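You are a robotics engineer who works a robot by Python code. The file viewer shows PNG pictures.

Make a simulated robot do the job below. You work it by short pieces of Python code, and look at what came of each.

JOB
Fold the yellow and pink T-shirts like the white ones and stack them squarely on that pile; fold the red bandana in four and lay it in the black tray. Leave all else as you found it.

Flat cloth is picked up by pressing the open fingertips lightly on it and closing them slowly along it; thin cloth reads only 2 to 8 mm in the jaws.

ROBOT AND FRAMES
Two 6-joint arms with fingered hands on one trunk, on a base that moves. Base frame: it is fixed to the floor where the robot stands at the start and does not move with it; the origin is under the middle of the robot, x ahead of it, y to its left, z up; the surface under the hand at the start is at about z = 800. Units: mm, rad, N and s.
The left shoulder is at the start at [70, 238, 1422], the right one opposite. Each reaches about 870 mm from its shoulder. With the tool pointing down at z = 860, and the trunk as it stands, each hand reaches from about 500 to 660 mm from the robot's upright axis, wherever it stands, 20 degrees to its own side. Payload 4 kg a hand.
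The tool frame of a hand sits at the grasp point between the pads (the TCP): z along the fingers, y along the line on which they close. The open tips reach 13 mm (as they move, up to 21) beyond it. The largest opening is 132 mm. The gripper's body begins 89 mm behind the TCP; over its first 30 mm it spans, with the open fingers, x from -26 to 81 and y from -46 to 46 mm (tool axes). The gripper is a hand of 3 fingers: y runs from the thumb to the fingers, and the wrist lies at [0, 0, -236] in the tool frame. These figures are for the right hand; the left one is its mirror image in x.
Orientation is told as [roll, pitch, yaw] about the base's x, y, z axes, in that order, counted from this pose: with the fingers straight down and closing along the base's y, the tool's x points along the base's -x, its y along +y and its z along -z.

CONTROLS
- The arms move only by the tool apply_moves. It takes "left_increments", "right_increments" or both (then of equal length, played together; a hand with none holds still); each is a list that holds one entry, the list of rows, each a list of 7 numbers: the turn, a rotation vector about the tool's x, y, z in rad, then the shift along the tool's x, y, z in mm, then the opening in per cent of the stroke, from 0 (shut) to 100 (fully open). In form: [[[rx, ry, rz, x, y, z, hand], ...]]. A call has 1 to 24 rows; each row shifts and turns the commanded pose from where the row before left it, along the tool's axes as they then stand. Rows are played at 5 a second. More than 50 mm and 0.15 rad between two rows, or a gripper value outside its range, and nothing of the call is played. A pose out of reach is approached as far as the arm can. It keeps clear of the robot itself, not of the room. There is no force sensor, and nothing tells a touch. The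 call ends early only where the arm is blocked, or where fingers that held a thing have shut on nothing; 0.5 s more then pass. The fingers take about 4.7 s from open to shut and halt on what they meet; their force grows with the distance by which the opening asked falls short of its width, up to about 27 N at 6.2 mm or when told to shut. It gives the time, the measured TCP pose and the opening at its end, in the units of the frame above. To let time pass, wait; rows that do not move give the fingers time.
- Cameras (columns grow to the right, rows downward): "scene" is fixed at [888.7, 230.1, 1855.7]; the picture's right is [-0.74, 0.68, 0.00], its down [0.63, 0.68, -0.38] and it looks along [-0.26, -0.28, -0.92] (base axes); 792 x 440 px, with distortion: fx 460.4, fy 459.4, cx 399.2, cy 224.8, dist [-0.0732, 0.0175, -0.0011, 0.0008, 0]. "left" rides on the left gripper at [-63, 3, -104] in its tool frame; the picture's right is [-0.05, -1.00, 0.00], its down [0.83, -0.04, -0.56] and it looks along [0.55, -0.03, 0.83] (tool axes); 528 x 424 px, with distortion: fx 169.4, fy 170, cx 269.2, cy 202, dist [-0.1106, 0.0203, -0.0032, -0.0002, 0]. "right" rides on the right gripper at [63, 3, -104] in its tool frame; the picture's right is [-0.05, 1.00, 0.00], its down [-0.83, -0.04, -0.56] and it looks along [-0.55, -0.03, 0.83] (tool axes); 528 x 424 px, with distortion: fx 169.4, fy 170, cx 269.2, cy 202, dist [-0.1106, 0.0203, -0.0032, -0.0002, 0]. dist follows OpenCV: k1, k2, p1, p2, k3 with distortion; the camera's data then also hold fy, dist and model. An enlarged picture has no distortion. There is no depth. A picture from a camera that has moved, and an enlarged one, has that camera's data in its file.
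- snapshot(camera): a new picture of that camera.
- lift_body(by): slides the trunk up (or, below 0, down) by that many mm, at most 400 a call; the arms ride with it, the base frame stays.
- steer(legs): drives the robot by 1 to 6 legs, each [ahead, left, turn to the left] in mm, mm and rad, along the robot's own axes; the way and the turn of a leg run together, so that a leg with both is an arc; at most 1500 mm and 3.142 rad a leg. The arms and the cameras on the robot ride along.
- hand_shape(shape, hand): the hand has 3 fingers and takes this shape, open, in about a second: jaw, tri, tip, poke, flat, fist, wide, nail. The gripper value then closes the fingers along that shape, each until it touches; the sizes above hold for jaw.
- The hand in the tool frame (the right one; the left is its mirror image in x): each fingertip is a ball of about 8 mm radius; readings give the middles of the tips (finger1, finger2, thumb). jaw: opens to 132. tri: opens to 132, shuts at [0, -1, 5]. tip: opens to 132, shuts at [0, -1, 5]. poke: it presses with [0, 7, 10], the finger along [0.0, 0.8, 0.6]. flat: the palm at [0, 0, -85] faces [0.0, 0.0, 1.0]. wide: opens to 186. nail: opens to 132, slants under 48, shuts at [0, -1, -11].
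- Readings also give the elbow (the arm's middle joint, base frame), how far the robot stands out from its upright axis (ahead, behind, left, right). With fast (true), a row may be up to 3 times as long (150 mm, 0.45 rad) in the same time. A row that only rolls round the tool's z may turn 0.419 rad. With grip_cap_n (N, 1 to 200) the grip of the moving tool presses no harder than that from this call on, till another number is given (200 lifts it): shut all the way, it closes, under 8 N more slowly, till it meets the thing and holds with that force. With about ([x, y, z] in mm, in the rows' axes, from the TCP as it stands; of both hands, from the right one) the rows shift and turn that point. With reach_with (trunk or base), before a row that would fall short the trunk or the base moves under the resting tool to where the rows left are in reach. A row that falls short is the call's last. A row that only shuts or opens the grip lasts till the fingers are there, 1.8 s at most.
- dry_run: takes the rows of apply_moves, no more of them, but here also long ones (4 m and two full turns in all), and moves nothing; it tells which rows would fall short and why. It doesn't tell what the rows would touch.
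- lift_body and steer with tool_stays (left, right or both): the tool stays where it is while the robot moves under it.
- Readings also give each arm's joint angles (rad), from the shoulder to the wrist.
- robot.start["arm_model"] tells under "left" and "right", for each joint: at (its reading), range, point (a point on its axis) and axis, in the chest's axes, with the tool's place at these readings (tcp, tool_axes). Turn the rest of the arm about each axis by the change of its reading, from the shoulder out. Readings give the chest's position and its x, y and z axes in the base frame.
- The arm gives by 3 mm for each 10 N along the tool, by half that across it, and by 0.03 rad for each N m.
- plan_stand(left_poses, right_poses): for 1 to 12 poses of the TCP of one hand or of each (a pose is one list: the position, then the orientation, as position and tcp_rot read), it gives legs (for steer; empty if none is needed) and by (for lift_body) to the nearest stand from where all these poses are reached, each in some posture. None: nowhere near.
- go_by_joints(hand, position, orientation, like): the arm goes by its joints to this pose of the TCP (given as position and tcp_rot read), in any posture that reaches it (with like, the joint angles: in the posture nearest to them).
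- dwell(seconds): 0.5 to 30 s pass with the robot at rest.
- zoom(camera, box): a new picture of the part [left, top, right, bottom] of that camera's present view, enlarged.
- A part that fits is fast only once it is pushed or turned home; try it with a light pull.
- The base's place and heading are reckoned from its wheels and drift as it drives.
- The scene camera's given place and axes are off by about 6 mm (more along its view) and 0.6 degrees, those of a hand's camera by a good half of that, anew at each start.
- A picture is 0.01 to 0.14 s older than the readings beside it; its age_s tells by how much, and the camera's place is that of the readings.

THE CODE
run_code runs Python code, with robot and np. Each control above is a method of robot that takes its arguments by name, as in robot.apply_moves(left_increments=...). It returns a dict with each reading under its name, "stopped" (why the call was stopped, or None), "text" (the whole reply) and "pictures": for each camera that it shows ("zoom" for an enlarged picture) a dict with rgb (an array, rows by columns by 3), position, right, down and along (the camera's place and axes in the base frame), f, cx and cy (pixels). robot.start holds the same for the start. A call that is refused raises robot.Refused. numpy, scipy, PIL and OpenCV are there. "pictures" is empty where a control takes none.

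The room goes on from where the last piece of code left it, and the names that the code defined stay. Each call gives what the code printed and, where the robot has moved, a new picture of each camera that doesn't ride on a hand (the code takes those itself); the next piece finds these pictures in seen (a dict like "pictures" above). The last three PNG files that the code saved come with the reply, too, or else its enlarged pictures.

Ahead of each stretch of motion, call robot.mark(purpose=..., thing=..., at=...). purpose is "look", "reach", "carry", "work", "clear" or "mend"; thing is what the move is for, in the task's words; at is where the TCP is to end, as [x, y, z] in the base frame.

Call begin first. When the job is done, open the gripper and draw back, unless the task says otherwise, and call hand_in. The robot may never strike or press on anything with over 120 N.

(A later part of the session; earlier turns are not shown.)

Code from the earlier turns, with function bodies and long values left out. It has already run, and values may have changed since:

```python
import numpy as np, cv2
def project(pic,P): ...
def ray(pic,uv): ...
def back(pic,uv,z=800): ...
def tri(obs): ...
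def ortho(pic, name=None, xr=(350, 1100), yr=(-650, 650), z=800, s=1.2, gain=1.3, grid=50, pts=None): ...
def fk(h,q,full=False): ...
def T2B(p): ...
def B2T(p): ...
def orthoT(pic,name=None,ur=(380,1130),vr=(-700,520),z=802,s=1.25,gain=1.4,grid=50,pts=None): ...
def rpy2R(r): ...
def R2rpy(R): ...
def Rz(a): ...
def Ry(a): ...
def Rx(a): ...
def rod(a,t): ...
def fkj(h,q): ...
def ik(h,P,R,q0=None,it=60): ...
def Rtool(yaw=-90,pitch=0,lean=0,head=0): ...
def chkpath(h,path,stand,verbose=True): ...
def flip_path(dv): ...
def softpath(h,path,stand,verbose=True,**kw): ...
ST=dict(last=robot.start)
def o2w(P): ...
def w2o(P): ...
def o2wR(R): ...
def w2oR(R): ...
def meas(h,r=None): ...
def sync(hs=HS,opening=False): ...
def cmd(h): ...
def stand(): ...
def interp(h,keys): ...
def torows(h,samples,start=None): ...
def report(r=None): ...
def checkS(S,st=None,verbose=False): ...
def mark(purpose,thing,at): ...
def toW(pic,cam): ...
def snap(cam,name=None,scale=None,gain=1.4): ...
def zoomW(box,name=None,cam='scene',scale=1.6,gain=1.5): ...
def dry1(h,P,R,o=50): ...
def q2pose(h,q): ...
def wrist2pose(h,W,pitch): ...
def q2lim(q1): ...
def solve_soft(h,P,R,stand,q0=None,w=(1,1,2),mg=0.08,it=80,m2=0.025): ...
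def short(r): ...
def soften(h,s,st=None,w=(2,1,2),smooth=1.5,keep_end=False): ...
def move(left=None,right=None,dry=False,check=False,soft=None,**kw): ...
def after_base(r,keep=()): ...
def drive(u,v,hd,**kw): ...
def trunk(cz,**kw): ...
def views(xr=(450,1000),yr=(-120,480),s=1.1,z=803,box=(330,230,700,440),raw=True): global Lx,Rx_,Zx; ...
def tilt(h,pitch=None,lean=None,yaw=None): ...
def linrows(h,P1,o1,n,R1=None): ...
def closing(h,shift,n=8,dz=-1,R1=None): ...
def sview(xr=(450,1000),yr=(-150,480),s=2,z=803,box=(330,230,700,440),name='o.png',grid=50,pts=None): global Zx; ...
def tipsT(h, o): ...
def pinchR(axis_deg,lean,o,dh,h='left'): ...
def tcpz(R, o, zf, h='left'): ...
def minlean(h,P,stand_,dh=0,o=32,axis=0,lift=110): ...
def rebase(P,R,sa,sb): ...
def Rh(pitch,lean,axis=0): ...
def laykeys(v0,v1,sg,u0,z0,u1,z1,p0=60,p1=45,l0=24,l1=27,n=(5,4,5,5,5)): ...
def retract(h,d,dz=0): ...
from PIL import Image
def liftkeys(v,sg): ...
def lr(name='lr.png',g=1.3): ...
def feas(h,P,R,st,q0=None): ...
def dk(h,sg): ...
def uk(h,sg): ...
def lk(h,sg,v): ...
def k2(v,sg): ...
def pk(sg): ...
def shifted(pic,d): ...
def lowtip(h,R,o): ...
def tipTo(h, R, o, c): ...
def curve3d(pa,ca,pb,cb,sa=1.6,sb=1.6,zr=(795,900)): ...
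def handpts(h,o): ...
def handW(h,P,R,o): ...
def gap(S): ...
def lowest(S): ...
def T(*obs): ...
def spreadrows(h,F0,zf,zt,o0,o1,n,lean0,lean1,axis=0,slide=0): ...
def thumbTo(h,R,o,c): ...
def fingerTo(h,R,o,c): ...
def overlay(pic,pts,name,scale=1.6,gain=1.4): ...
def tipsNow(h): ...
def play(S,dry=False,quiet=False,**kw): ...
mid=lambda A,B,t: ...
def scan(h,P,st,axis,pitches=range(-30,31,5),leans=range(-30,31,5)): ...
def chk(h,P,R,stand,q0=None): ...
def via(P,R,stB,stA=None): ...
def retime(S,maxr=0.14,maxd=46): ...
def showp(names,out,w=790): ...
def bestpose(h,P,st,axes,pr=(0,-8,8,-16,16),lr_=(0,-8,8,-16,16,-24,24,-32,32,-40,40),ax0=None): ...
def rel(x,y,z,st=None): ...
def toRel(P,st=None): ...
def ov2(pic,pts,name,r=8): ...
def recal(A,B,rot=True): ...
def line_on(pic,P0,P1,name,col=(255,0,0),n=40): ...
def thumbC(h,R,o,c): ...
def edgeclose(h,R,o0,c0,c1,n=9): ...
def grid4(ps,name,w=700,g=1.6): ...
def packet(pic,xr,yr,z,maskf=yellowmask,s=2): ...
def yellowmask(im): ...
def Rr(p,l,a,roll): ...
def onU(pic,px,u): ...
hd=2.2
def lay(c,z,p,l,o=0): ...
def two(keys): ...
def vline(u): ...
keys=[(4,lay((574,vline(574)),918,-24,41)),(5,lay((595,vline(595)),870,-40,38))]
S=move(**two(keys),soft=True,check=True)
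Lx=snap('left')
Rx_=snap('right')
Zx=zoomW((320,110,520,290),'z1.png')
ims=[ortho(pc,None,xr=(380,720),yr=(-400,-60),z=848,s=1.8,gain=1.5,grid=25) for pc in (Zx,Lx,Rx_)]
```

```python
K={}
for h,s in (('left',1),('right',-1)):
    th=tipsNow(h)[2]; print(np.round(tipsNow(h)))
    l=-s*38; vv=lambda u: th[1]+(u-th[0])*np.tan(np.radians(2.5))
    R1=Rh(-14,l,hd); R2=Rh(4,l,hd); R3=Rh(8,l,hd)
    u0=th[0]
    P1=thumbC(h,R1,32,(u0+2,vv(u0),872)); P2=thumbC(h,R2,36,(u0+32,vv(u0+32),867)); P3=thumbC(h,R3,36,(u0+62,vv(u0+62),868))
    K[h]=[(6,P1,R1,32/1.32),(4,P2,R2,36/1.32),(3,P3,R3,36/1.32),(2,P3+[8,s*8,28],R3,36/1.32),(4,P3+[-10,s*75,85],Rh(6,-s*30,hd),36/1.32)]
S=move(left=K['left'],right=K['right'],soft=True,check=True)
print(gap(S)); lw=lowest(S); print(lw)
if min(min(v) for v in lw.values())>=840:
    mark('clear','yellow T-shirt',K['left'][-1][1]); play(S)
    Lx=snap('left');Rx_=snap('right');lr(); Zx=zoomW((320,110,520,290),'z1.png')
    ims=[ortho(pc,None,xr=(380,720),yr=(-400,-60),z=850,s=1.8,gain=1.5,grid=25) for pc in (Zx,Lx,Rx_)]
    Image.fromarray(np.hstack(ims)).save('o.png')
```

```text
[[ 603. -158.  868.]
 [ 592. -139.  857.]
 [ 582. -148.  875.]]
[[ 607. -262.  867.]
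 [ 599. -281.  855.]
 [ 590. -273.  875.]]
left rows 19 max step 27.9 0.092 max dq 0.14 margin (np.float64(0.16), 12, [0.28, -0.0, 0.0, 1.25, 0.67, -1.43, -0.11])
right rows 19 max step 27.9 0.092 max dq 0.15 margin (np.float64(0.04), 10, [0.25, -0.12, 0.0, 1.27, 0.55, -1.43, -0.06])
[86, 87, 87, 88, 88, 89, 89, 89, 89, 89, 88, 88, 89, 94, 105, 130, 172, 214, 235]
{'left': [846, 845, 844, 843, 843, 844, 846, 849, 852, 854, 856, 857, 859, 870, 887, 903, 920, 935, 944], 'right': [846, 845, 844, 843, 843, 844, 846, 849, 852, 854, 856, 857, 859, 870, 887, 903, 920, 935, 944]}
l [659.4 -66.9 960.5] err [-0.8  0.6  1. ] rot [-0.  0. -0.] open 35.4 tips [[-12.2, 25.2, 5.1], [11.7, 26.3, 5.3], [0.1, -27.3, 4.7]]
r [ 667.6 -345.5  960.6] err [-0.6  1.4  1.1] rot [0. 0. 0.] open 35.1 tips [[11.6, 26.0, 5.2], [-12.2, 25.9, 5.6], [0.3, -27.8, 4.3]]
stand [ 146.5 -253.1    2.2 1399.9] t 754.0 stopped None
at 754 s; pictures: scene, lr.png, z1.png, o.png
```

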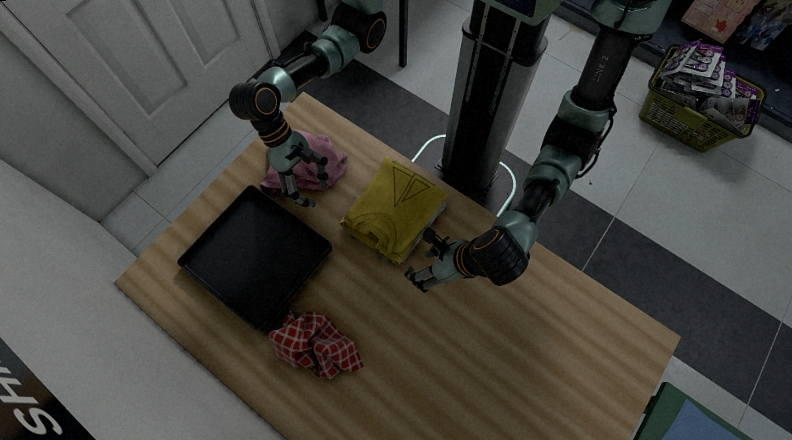

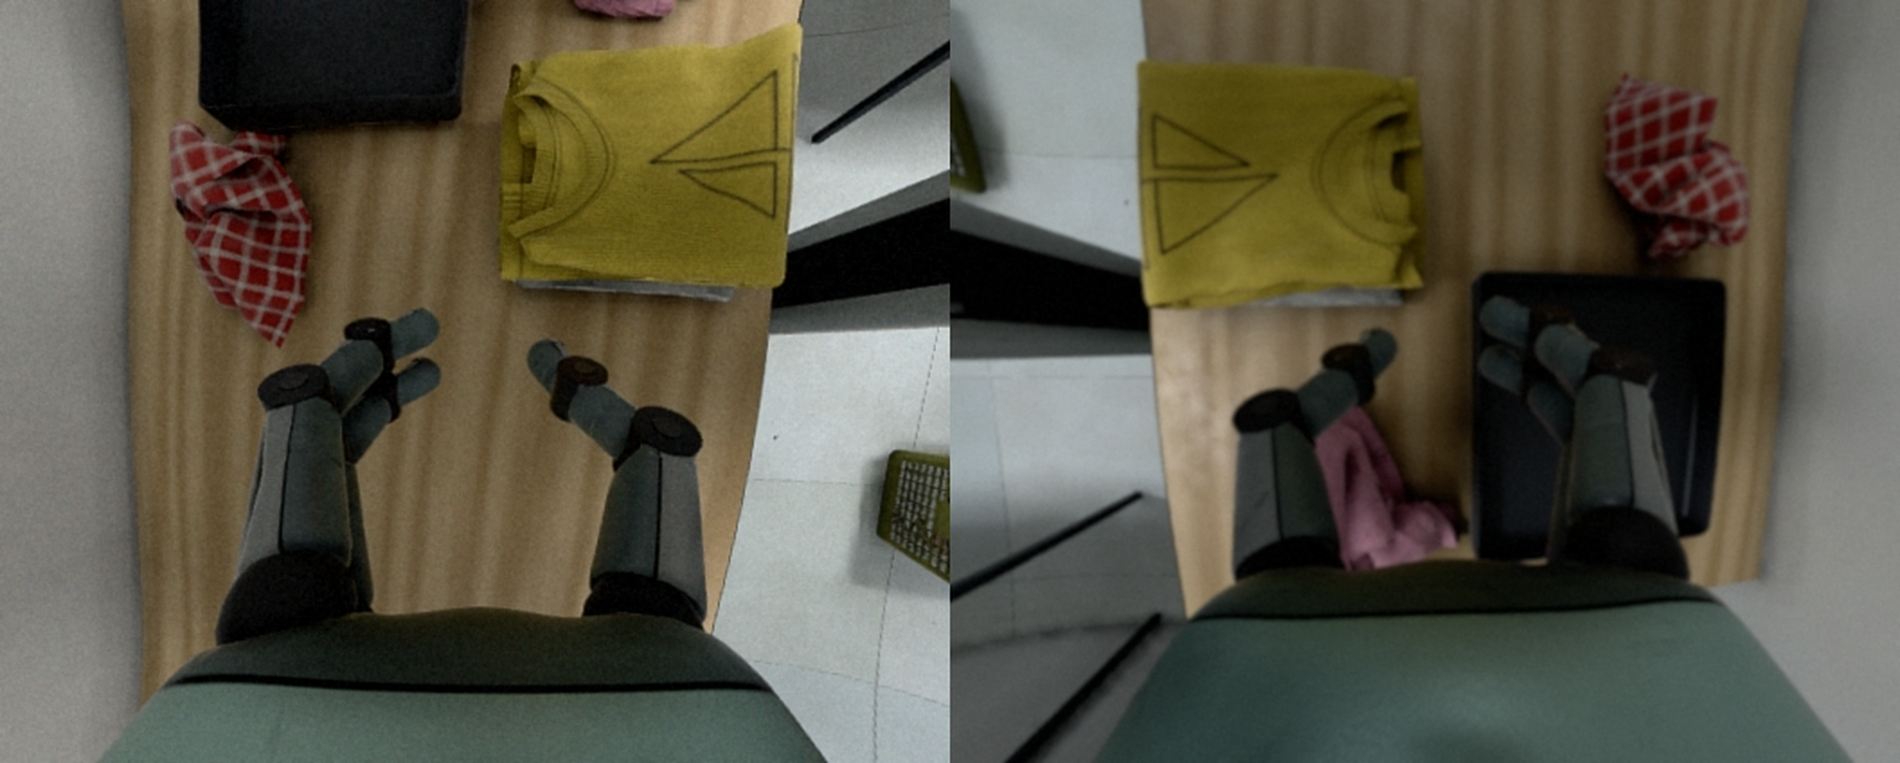

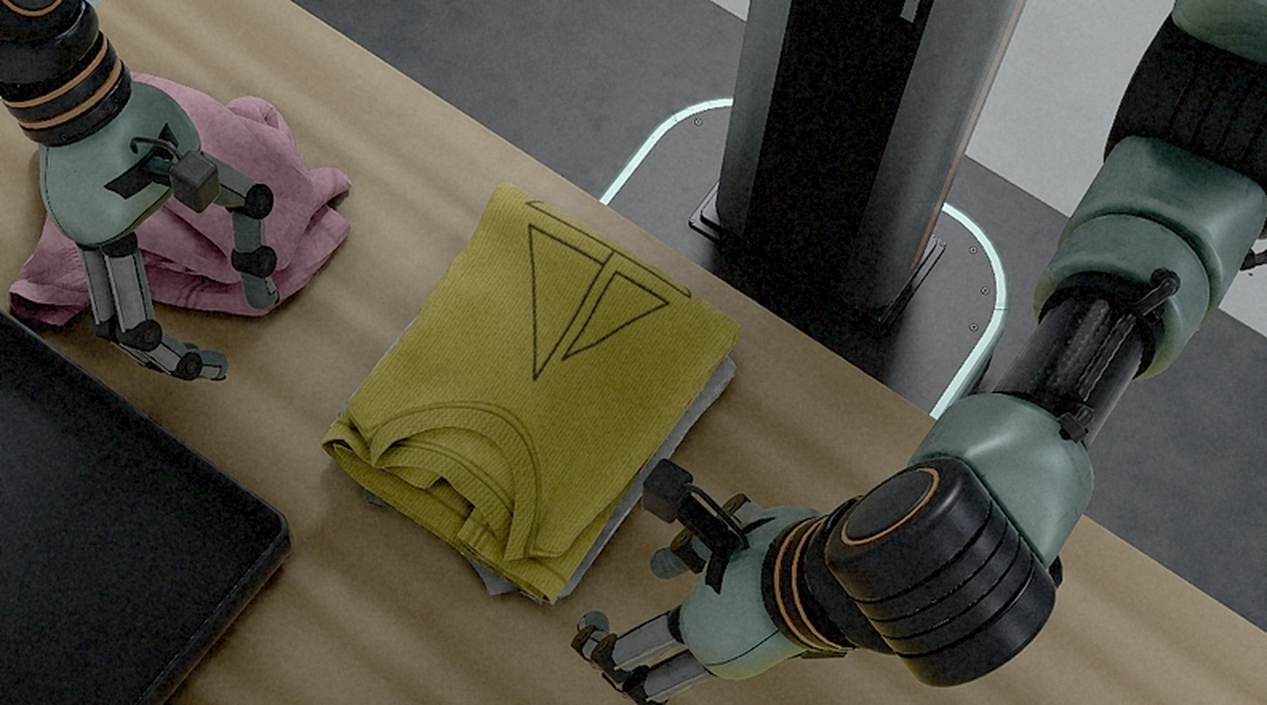

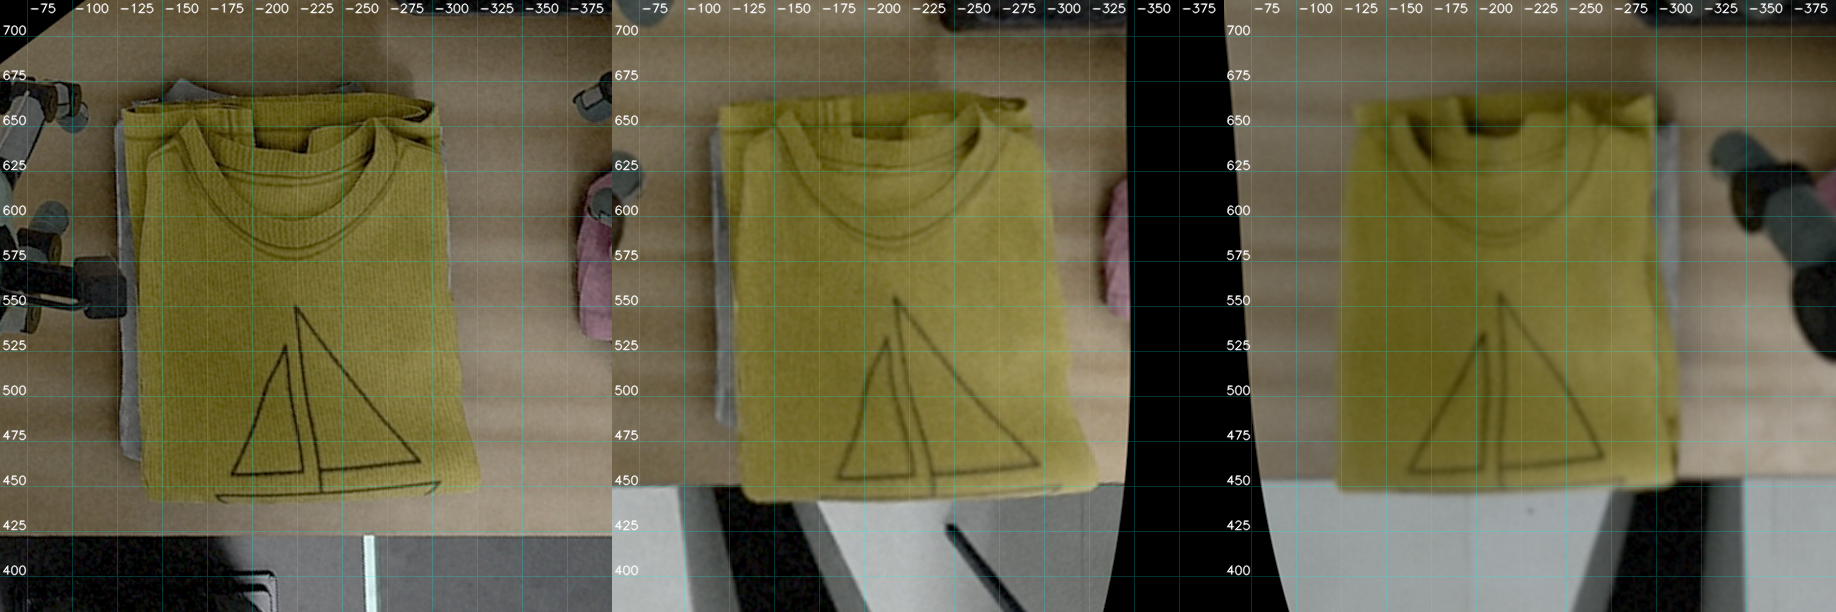

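```python
Pz=zoomW((245,115,365,205),'p.png',gain=1.7)
ortho(Pz,'po.png',xr=(440,740),yr=(-670,-370),z=825,s=3.4,gain=1.6,grid=25)
zr=zoomW((150,200,330,340),'zr.png',cam='right')
```

```text
at 754 s; pictures: p.png, po.png, zr.png
```

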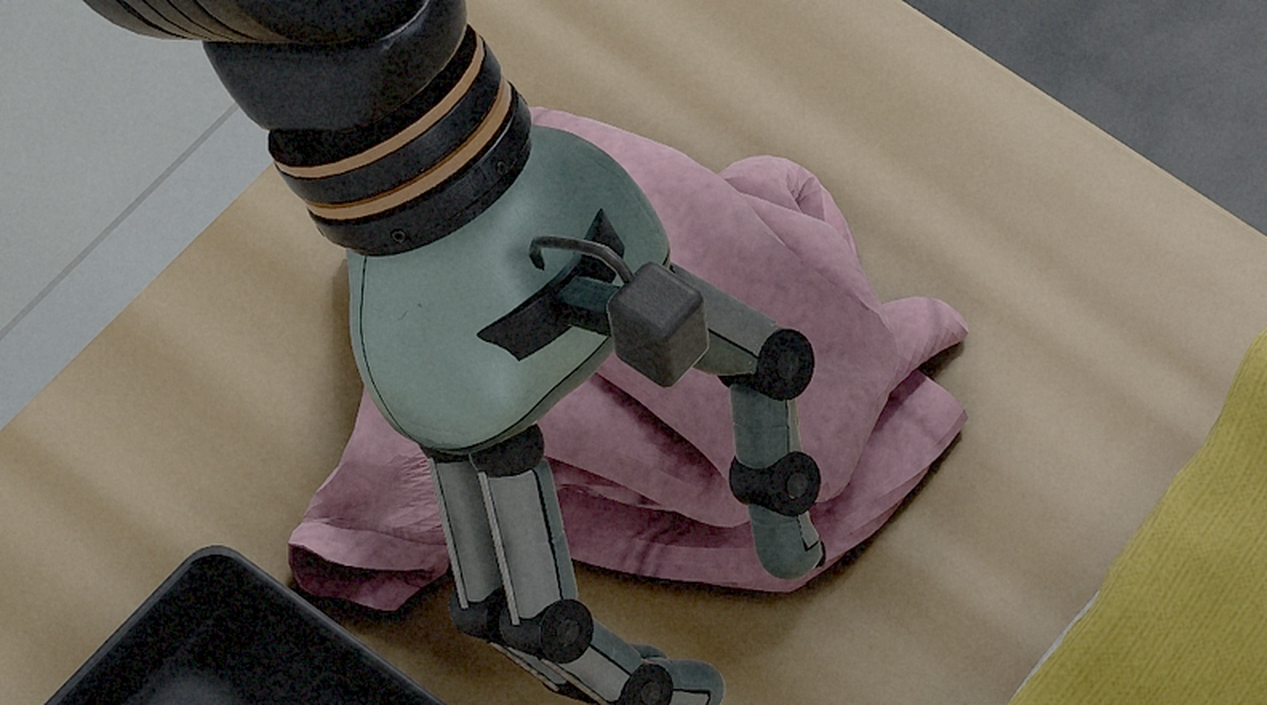

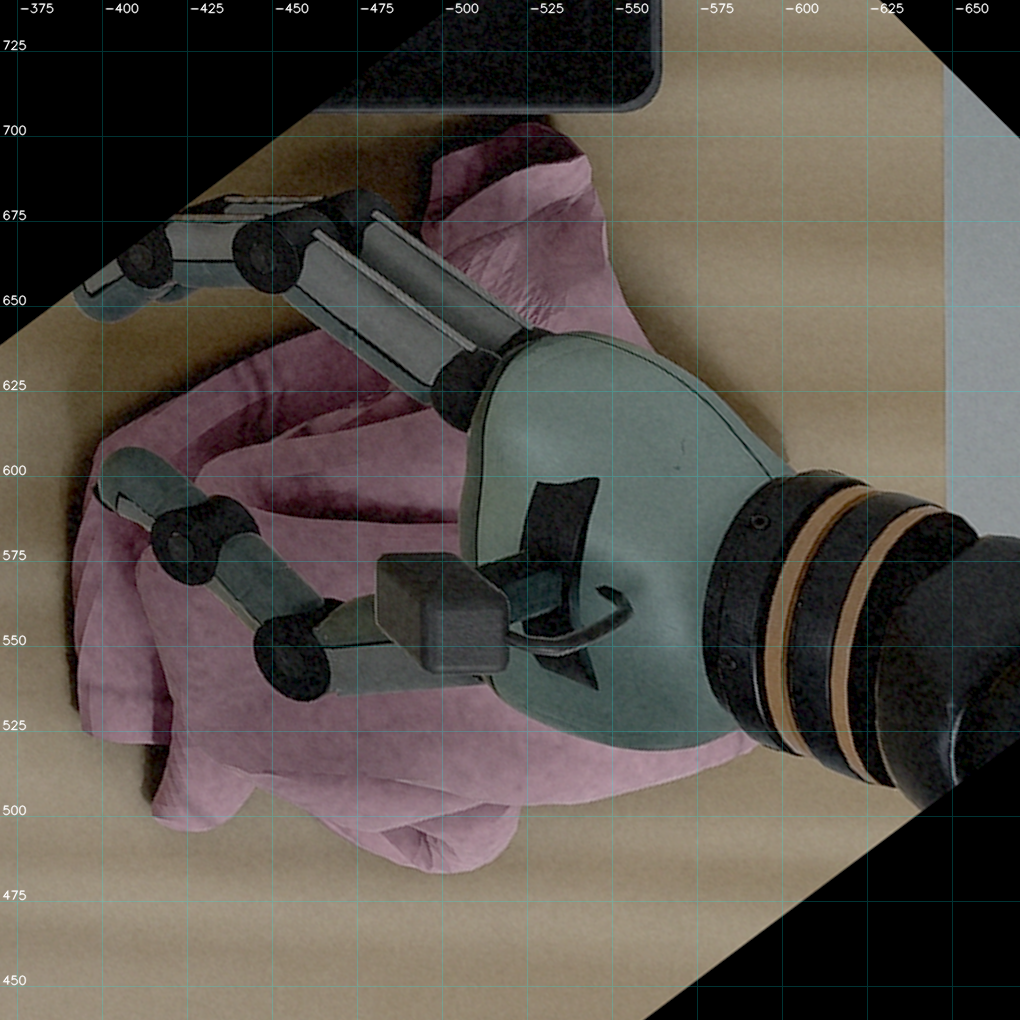

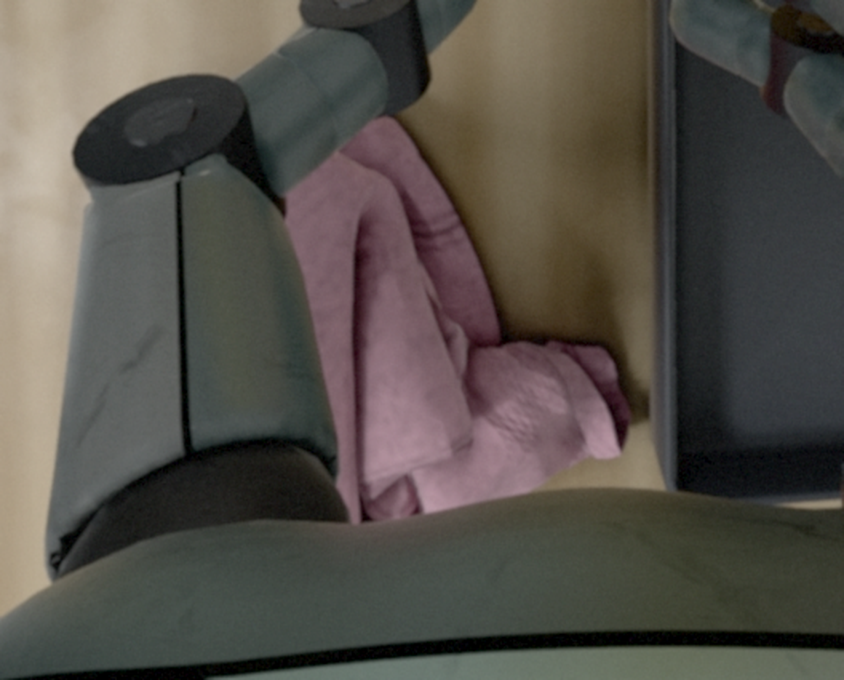

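```python
import os,glob
print([(f,os.path.getmtime(f)%1e5//1) for f in sorted(glob.glob('*.png'),key=os.path.getmtime)])
c=[]
for k,v in list(globals().items()):
    if isinstance(v,dict) and 'rgb' in v and 'position' in v:
        uv=project(v,np.array([580,-510,830.]))
        H,W=v['rgb'].shape[:2]
        if 0<uv[0]<W and 0<uv[1]<H: c.append((k,np.round(v['position']).tolist(),round(v['f']),np.round(uv).tolist()))
print(c)
```

```text
[('s0.png', 18577.0), ('z.png', 21722.0), ('zl2.png', 24794.0), ('zr2.png', 24991.0), ('c.png', 26907.0), ('s.png', 28248.0), ('l0.png', 28859.0), ('r0.png', 29068.0), ('r.png', 29239.0), ('b.png', 29381.0), ('zs.png', 29482.0), ('z3.png', 30066.0), ('a.png', 30811.0), ('z2.png', 31141.0), ('zl.png', 31549.0), ('zz.png', 31550.0), ('l.png', 31618.0), ('w.png', 31658.0), ('wo.png', 31659.0), ('lr.png', 31940.0), ('z1.png', 31942.0), ('o.png', 31942.0), ('p.png', 31960.0), ('po.png', 31961.0), ('zr.png', 31961.0)]
[('S0', [889.0, 230.0, 1856.0], 460, [298.0, 114.0]), ('zr', [658.0, -343.0, 1082.0], 439, [188.0, 272.0]), ('Sx', [916.0, 65.0, 1856.0], 460, [299.0, 158.0]), ('Rx_', [658.0, -343.0, 1082.0], 169, [209.0, 298.0]), ('Zx', [916.0, 65.0, 1856.0], 1116, [101.0, 119.0]), ('sc', [916.0, 65.0, 1856.0], 460, [299.0, 158.0]), ('Sc', [916.0, 65.0, 1856.0], 460, [299.0, 158.0]), ('Wp', [916.0, 65.0, 1856.0], 1440, [95.0, 58.0]), ('Pz', [916.0, 65.0, 1856.0], 2219, [370.0, 214.0])]
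at 754 s; pictures: none, as the robot has not moved
```

```python
mark('reach','pink T-shirt',(500,-490,965))
S=move(right=[(9,(500,-490,965),Rh(18,4,0),40/1.32)],soft=True,check=True); print(lowest(S))
play(S)
Pz=zoomW((245,115,365,205),'p.png',gain=1.7)
Rx_=snap('right'); uv=project(Rx_,np.array([590,-510,830.])); print(uv)
zr=zoomW((uv[0]-125,uv[1]-100,uv[0]+125,uv[1]+100),'zr.png',cam='right',scale=2.2)
ortho(Pz,'po.png',xr=(440,740),yr=(-670,-370),z=830,s=3.4,gain=1.6,grid=25)
```

```text
right rows 9 max step 32.4 0.075 max dq 0.12 margin (np.float64(0.14), 8, [-0.42, 0.23, 0.0, 2.38, 0.23, -1.62, 0.2])
{'right': [944, 944, 944, 944, 944, 944, 944, 944, 944]}
l [659.1 -67.2 960.7] err [-1.1  0.3  1.2] rot [-0.  0. -0.] open 35.4 tips [[-12.2, 25.2, 5.1], [11.7, 26.3, 5.3], [0.1, -27.3, 4.7]]
r [ 498.6 -489.4  965.7] err [-1.4  0.6  0.7] rot [-0.   -0.    0.01] open 38.3 tips [[12.2, 27.0, 5.3], [-11.5, 26.5, 5.5], [-0.3, -29.5, 3.7]]
stand [ 146.5 -253.1    2.2 1399.9] t 756.2 stopped None
[298.03 159.65]
at 756 s; pictures: scene, p.png, zr.png, po.png
```

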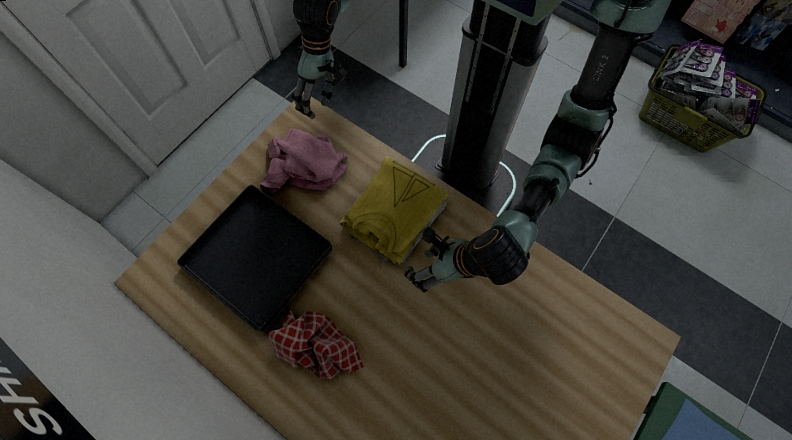

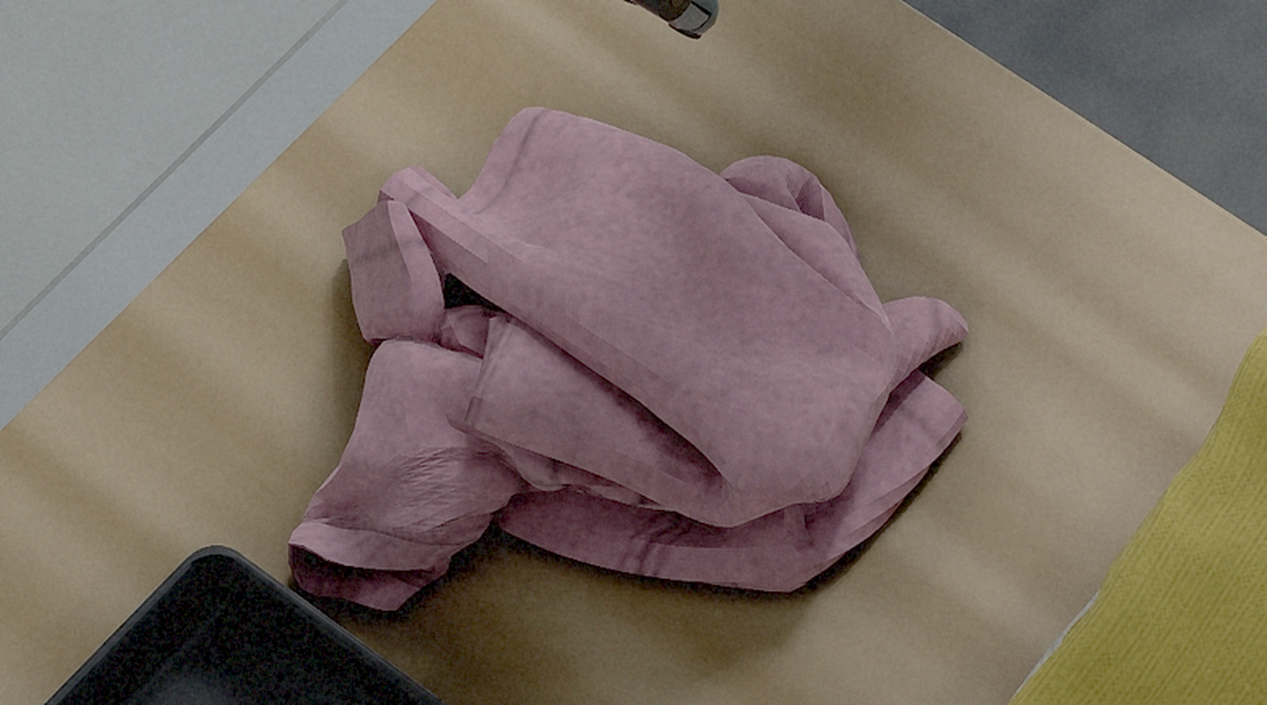

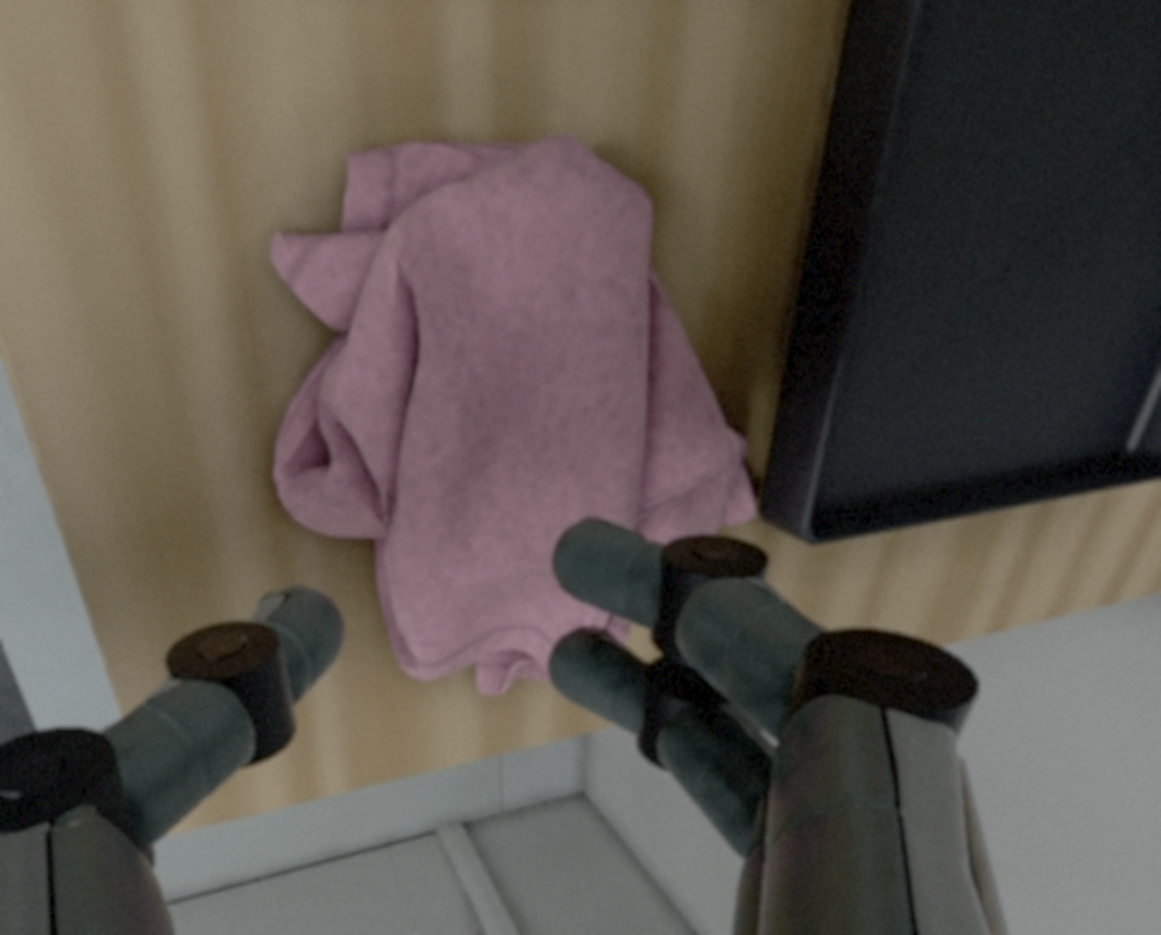

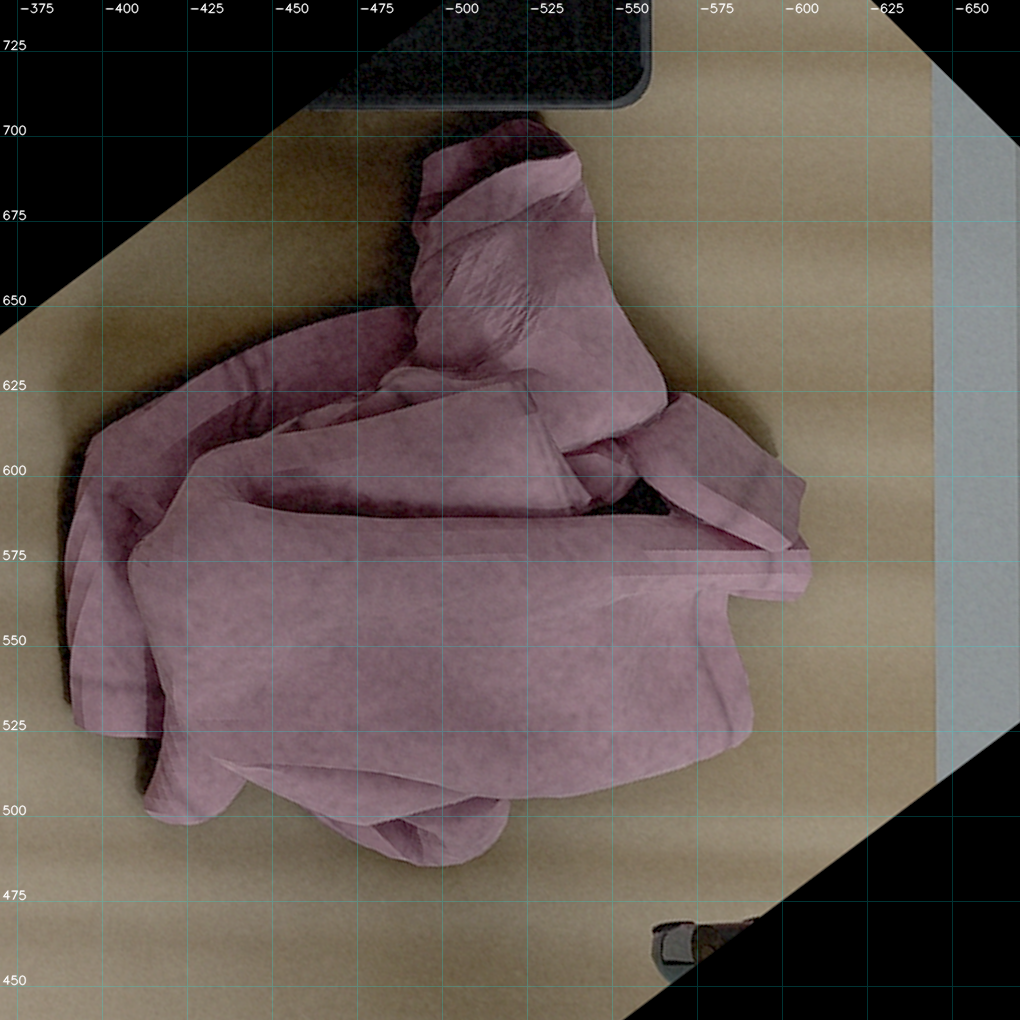

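```python
def TT(*obs):
    P,res=tri([(p,np.array(uv)/s) for p,uv,s in obs]); print(np.round(P),[r.tolist() for r in res]); return P
TT((Pz,(967,412),1.6),(zr,(351,154),2.2))
TT((Pz,(917,371),1.6),(zr,(343,229),2.2))
TT((Pz,(968,332),1.6),(zr,(277,235),2.2))
TT((Pz,(535,107),1.6),(zr,(412,676),2.2))
TT((Pz,(292,545),1.6),(zr,(755,515),2.2))
print(np.round(back(Pz,np.array([(967,412),(963,428),(795,591),(500,530)])/1.6,803)))
z2=zoomW((215,85,295,145),'zr2.png',cam='right',scale=1.6)
ortho(z2,'zo.png',xr=(470,620),yr=(-480,-340),z=808,s=6,gain=1.6,grid=10)
print(np.round(back(seen_w,[[403,65],[322,18]],0)) if 'seen_w' in globals() else np.round(back(snap('scene'),np.array([[403,65],[322,18]]),0)))
```

```text
[ 522. -400.  819.] [[-3.7, 0.3], [-2.3, -2.6]]
[ 519. -421.  820.] [[1.0, -0.0], [0.6, 0.7]]
[ 498. -420.  817.] [[-3.3, 0.3], [-2.2, -2.1]]
[ 526. -577.  839.] [[5.6, 5.1], [1.1, 4.4]]
[ 694. -538.  825.] [[4.4, 3.0], [0.8, 2.6]]
[[ 515. -406.  803.]
 [ 521. -403.  803.]
 [ 602. -408.  803.]
 [ 644. -502.  803.]]
[[ -430.  -920.     0.]
 [ -433. -1476.     0.]]
at 756 s; pictures: zr2.png, zo.png
```

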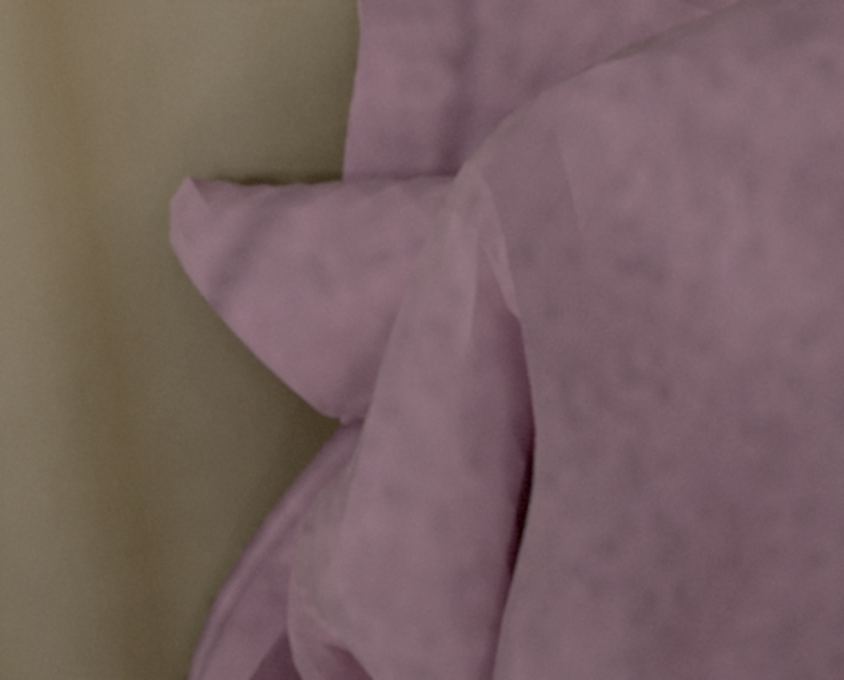

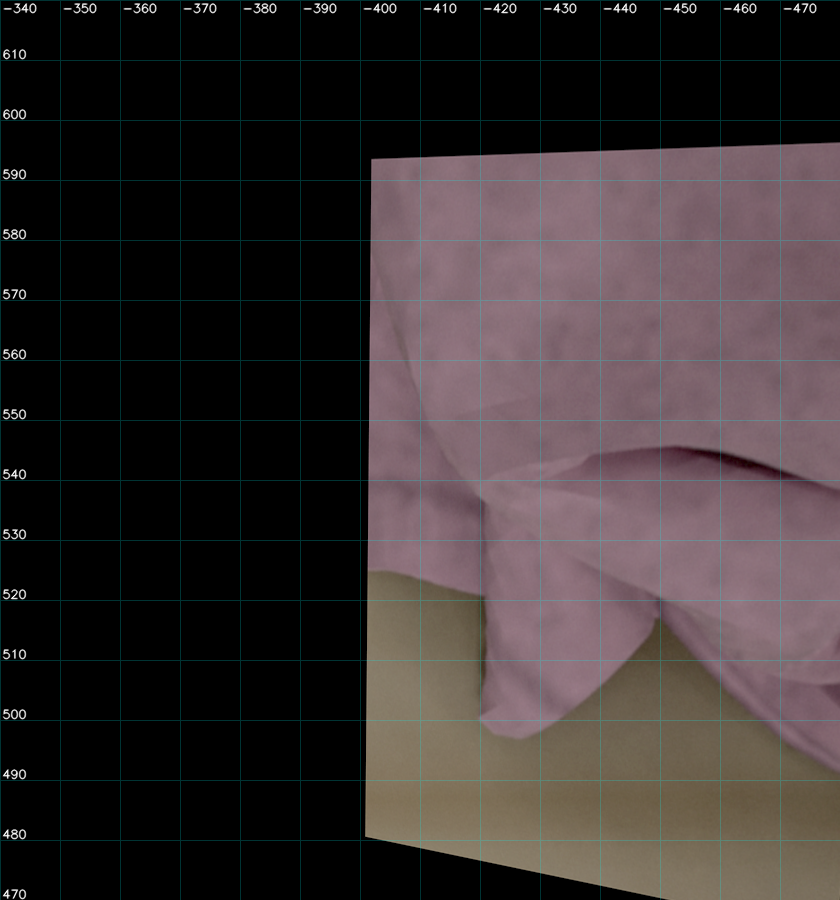

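```python
print(ST['last']['right_joint angles'])
st=stand()
for ax in (150,160):
  for l in (0,-6,-10,-14,-18):
    R,p=pinchR(ax,l,30,-0.7,'right'); P=thumbTo('right',R,30,(548,-411,801.5))
    q,e,mg=chk('right',P,R,st); print(ax,l,round(p,1),np.round(q,2),round(e,1),np.round(mg,2))
TT((Pz,(600,200),1.6),(zr,(480,560),2.2))
```

```text
[-0.45, 0.248, 0.0, 2.4, 0.236, -1.606, 0.213]
150 0 1.0 [-0.11 -0.24  0.    1.66 -0.23 -1.56 -2.6 ] 0.0 [ 1.04 -0.08  9.    0.86  2.64  0.45  0.4 ]
150 -6 2.5 [-0.14 -0.16  0.    1.69 -0.05 -1.54 -2.6 ] 0.0 [ 1.01 -0.    9.    0.82  2.81  0.47  0.4 ]
150 -10 3.5 [-0.16 -0.11  0.    1.71  0.07 -1.52 -2.6 ] 0.0 [1.   0.05 9.   0.8  2.79 0.49 0.41]
150 -14 4.5 [-0.17 -0.06  0.    1.72  0.19 -1.49 -2.59] 0.0 [0.98 0.1  9.   0.8  2.67 0.52 0.41]
150 -18 5.4 [-0.19 -0.01  0.    1.72  0.31 -1.45 -2.59] 0.0 [0.97 0.15 9.   0.79 2.56 0.56 0.41]
160 0 1.0 [-0.12 -0.23  0.    1.66 -0.22 -1.56 -2.78] 0.0 [ 1.03 -0.07  9.    0.85  2.64  0.45  0.23]
160 -6 2.5 [-0.13 -0.15  0.    1.69 -0.03 -1.56 -2.77] 0.0 [1.02 0.01 9.   0.83 2.83 0.45 0.23]
160 -10 3.5 [-0.14 -0.1   0.    1.69  0.09 -1.55 -2.76] 0.0 [1.01 0.06 9.   0.82 2.77 0.46 0.24]
160 -14 4.5 [-0.14 -0.04  0.    1.69  0.21 -1.53 -2.76] 0.0 [1.01 0.12 9.   0.82 2.65 0.47 0.24]
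160 -18 5.4 [-0.15  0.01  0.    1.69  0.34 -1.51 -2.75] 0.0 [1.   0.17 9.   0.83 2.53 0.5  0.25]
[ 548. -523.  861.] [[5.4, 3.3], [1.5, 4.0]]
at 756 s; pictures: none, as the robot has not moved
```

```python
Rp,p=pinchR(160,-9,30,-0.7,'right'); Pp=thumbTo('right',Rp,30,(548,-411,801.5)); print(Pp,np.round(Pp+tipsT('right',30)@Rp.T))
mark('reach','pink T-shirt',Pp)
S=move(right=[(10,(530,-430,935),Rh(6,0,80),30/1.32),(10,Pp+[0,0,50],Rp,30/1.32)],check=True); print(lowest(S))
play(S)
Rx_=snap('right'); Pz=zoomW((265,125,385,215),'p.png',gain=1.7)
overlay(Pz,list(tipsNow('right')),'p.png')
zr=zoomW((170,120,370,290),'zr.png',cam='right')
overlay(zr,list(Pp+tipsT('right',30)@Rp.T),'zr.png',scale=2)
ortho(Rx_,'zo.png',xr=(470,620),yr=(-480,-340),z=810,s=6,gain=1.6,grid=10)
```

```text
[ 525.76 -403.51  814.39] [[ 500. -406.  809.]
 [ 508. -384.  813.]
 [ 548. -411.  810.]]
right rows 20 max step 9.5 0.173 max dq 0.2 margin (np.float64(0.02), 12, [-0.11, -0.14, 0.0, 2.0, -0.02, -1.87, -1.83])
{'right': [942, 941, 940, 938, 936, 933, 930, 927, 924, 920, 914, 907, 899, 891, 882, 873, 865, 858, 853, 850]}
l [659.3 -66.8 960.5] err [-0.9  0.6  1. ] rot [-0.  0. -0.] open 35.4 tips [[-12.2, 25.2, 5.1], [11.7, 26.3, 5.3], [0.1, -27.3, 4.7]]
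r [ 524.7 -403.   865.7] err [-1.1  0.5  1.3] rot [-0.  0.  0.] open 30.5 tips [[12.1, 22.4, 4.7], [-12.1, 22.8, 4.7], [0.6, -23.9, 4.3]]
stand [ 146.5 -253.1    2.2 1399.9] t 761.2 stopped None
at 761 s; pictures: scene, p.png, zr.png, zo.png
```

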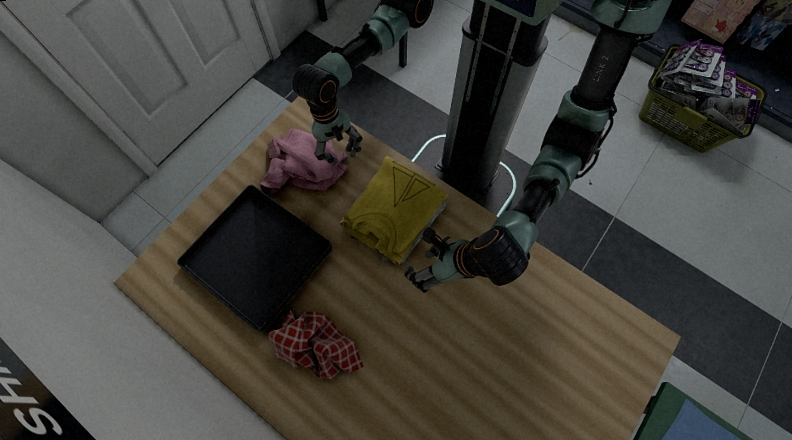

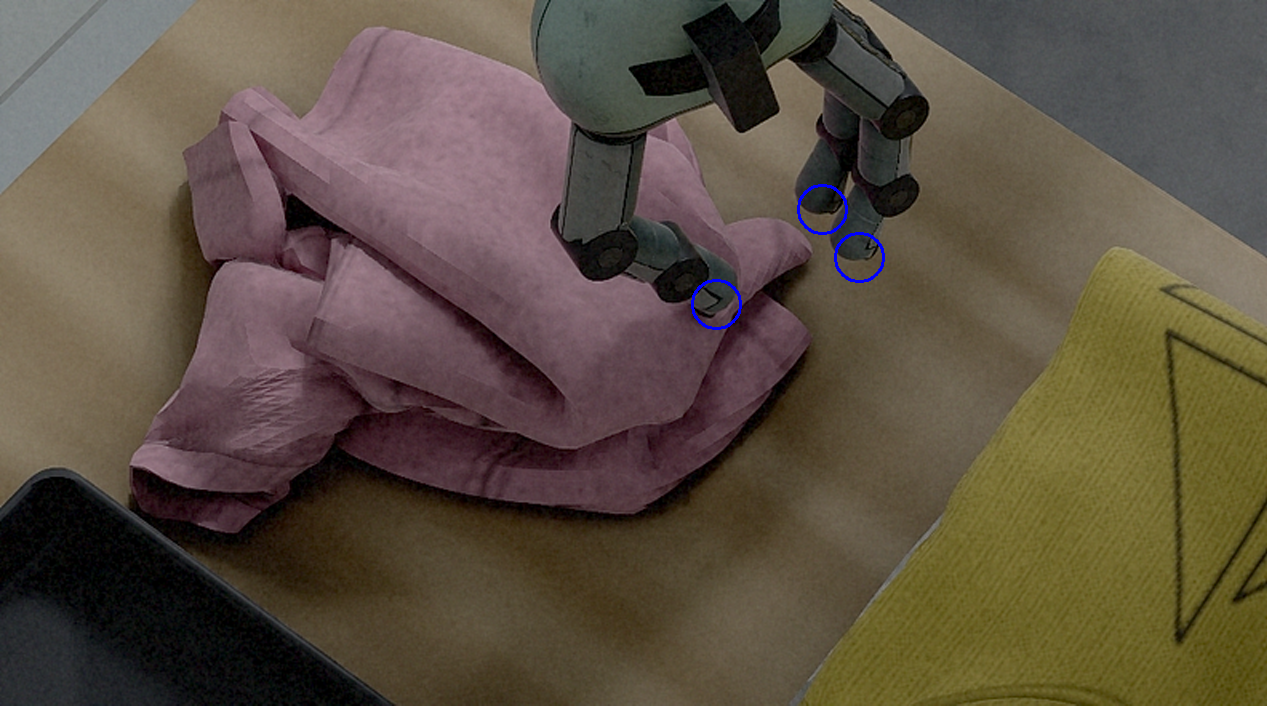

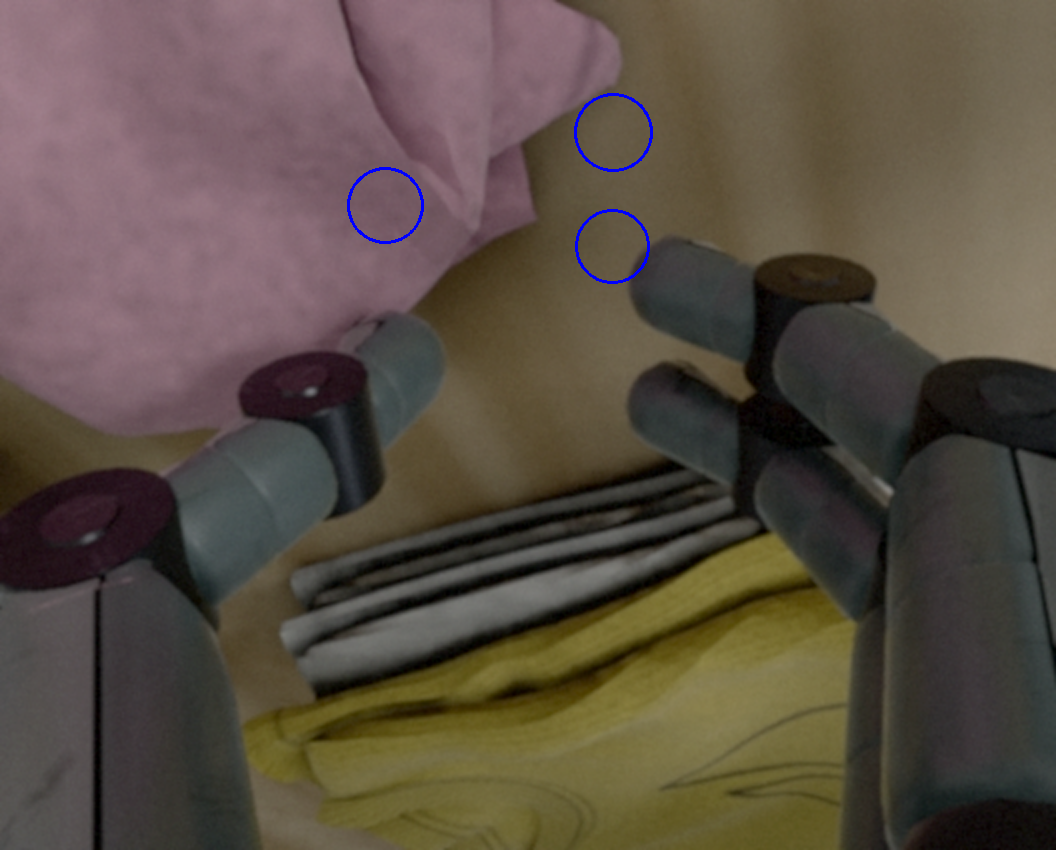

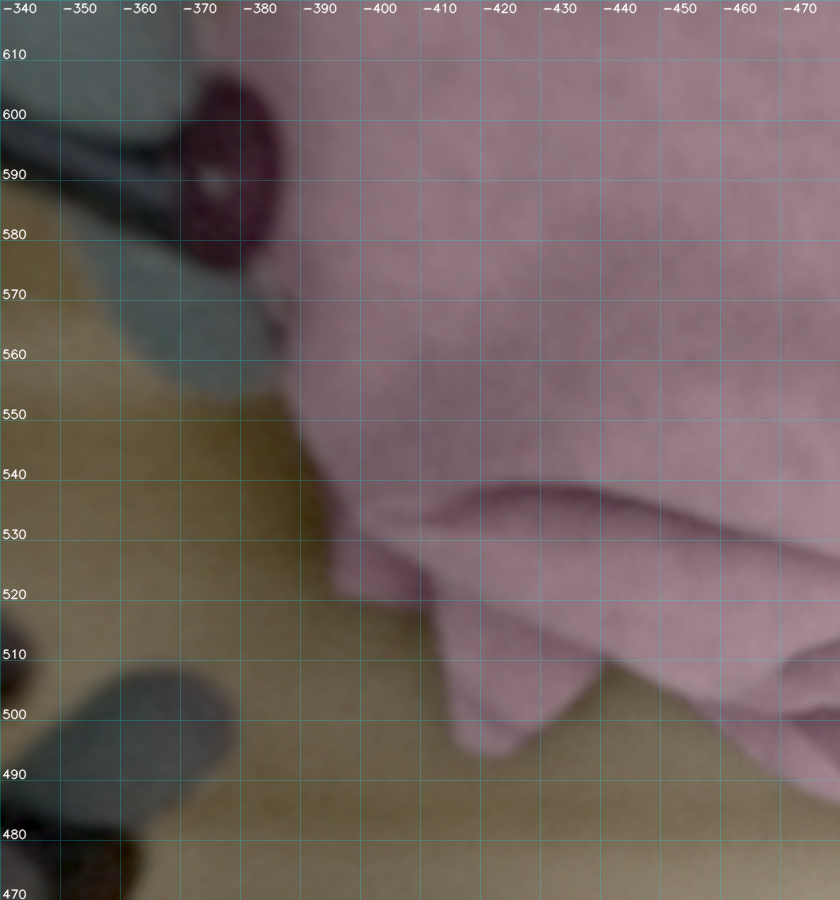

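```python
Pp=thumbTo('right',Rp,30,(545,-408,801.8))
S=move(right=[(3,Pp+[2,17,28],Rp,30/1.32),(2,Pp+[1,11,11],Rp,30/1.32),(3,Pp,Rp,30/1.32)],soft=True,check=True)
play(S)
Rx_=snap('right'); Pz=zoomW((265,125,385,215),'p.png',gain=1.7)
zr=zoomW((170,120,370,290),'zr.png',cam='right',scale=2)
```

```text
right rows 8 max step 12.1 0.035 max dq 0.03 margin (np.float64(0.02), 2, [-0.15, -0.14, 0.0, 1.79, 0.08, -1.62, -2.77])
l [659.2 -66.7 960.6] err [-1.   0.8  1.1] rot [-0.  0. -0.] open 35.4 tips [[-12.2, 25.2, 5.1], [11.7, 26.3, 5.3], [0.1, -27.3, 4.7]]
r [ 522.2 -398.8  816.2] err [-0.6  1.7  1.5] rot [ 0. -0.  0.] open 30.5 tips [[12.1, 22.4, 4.7], [-12.1, 22.8, 4.7], [0.6, -23.9, 4.3]]
stand [ 146.5 -253.1    2.2 1399.9] t 763.0 stopped None
at 763 s; pictures: scene, p.png, zr.png
```

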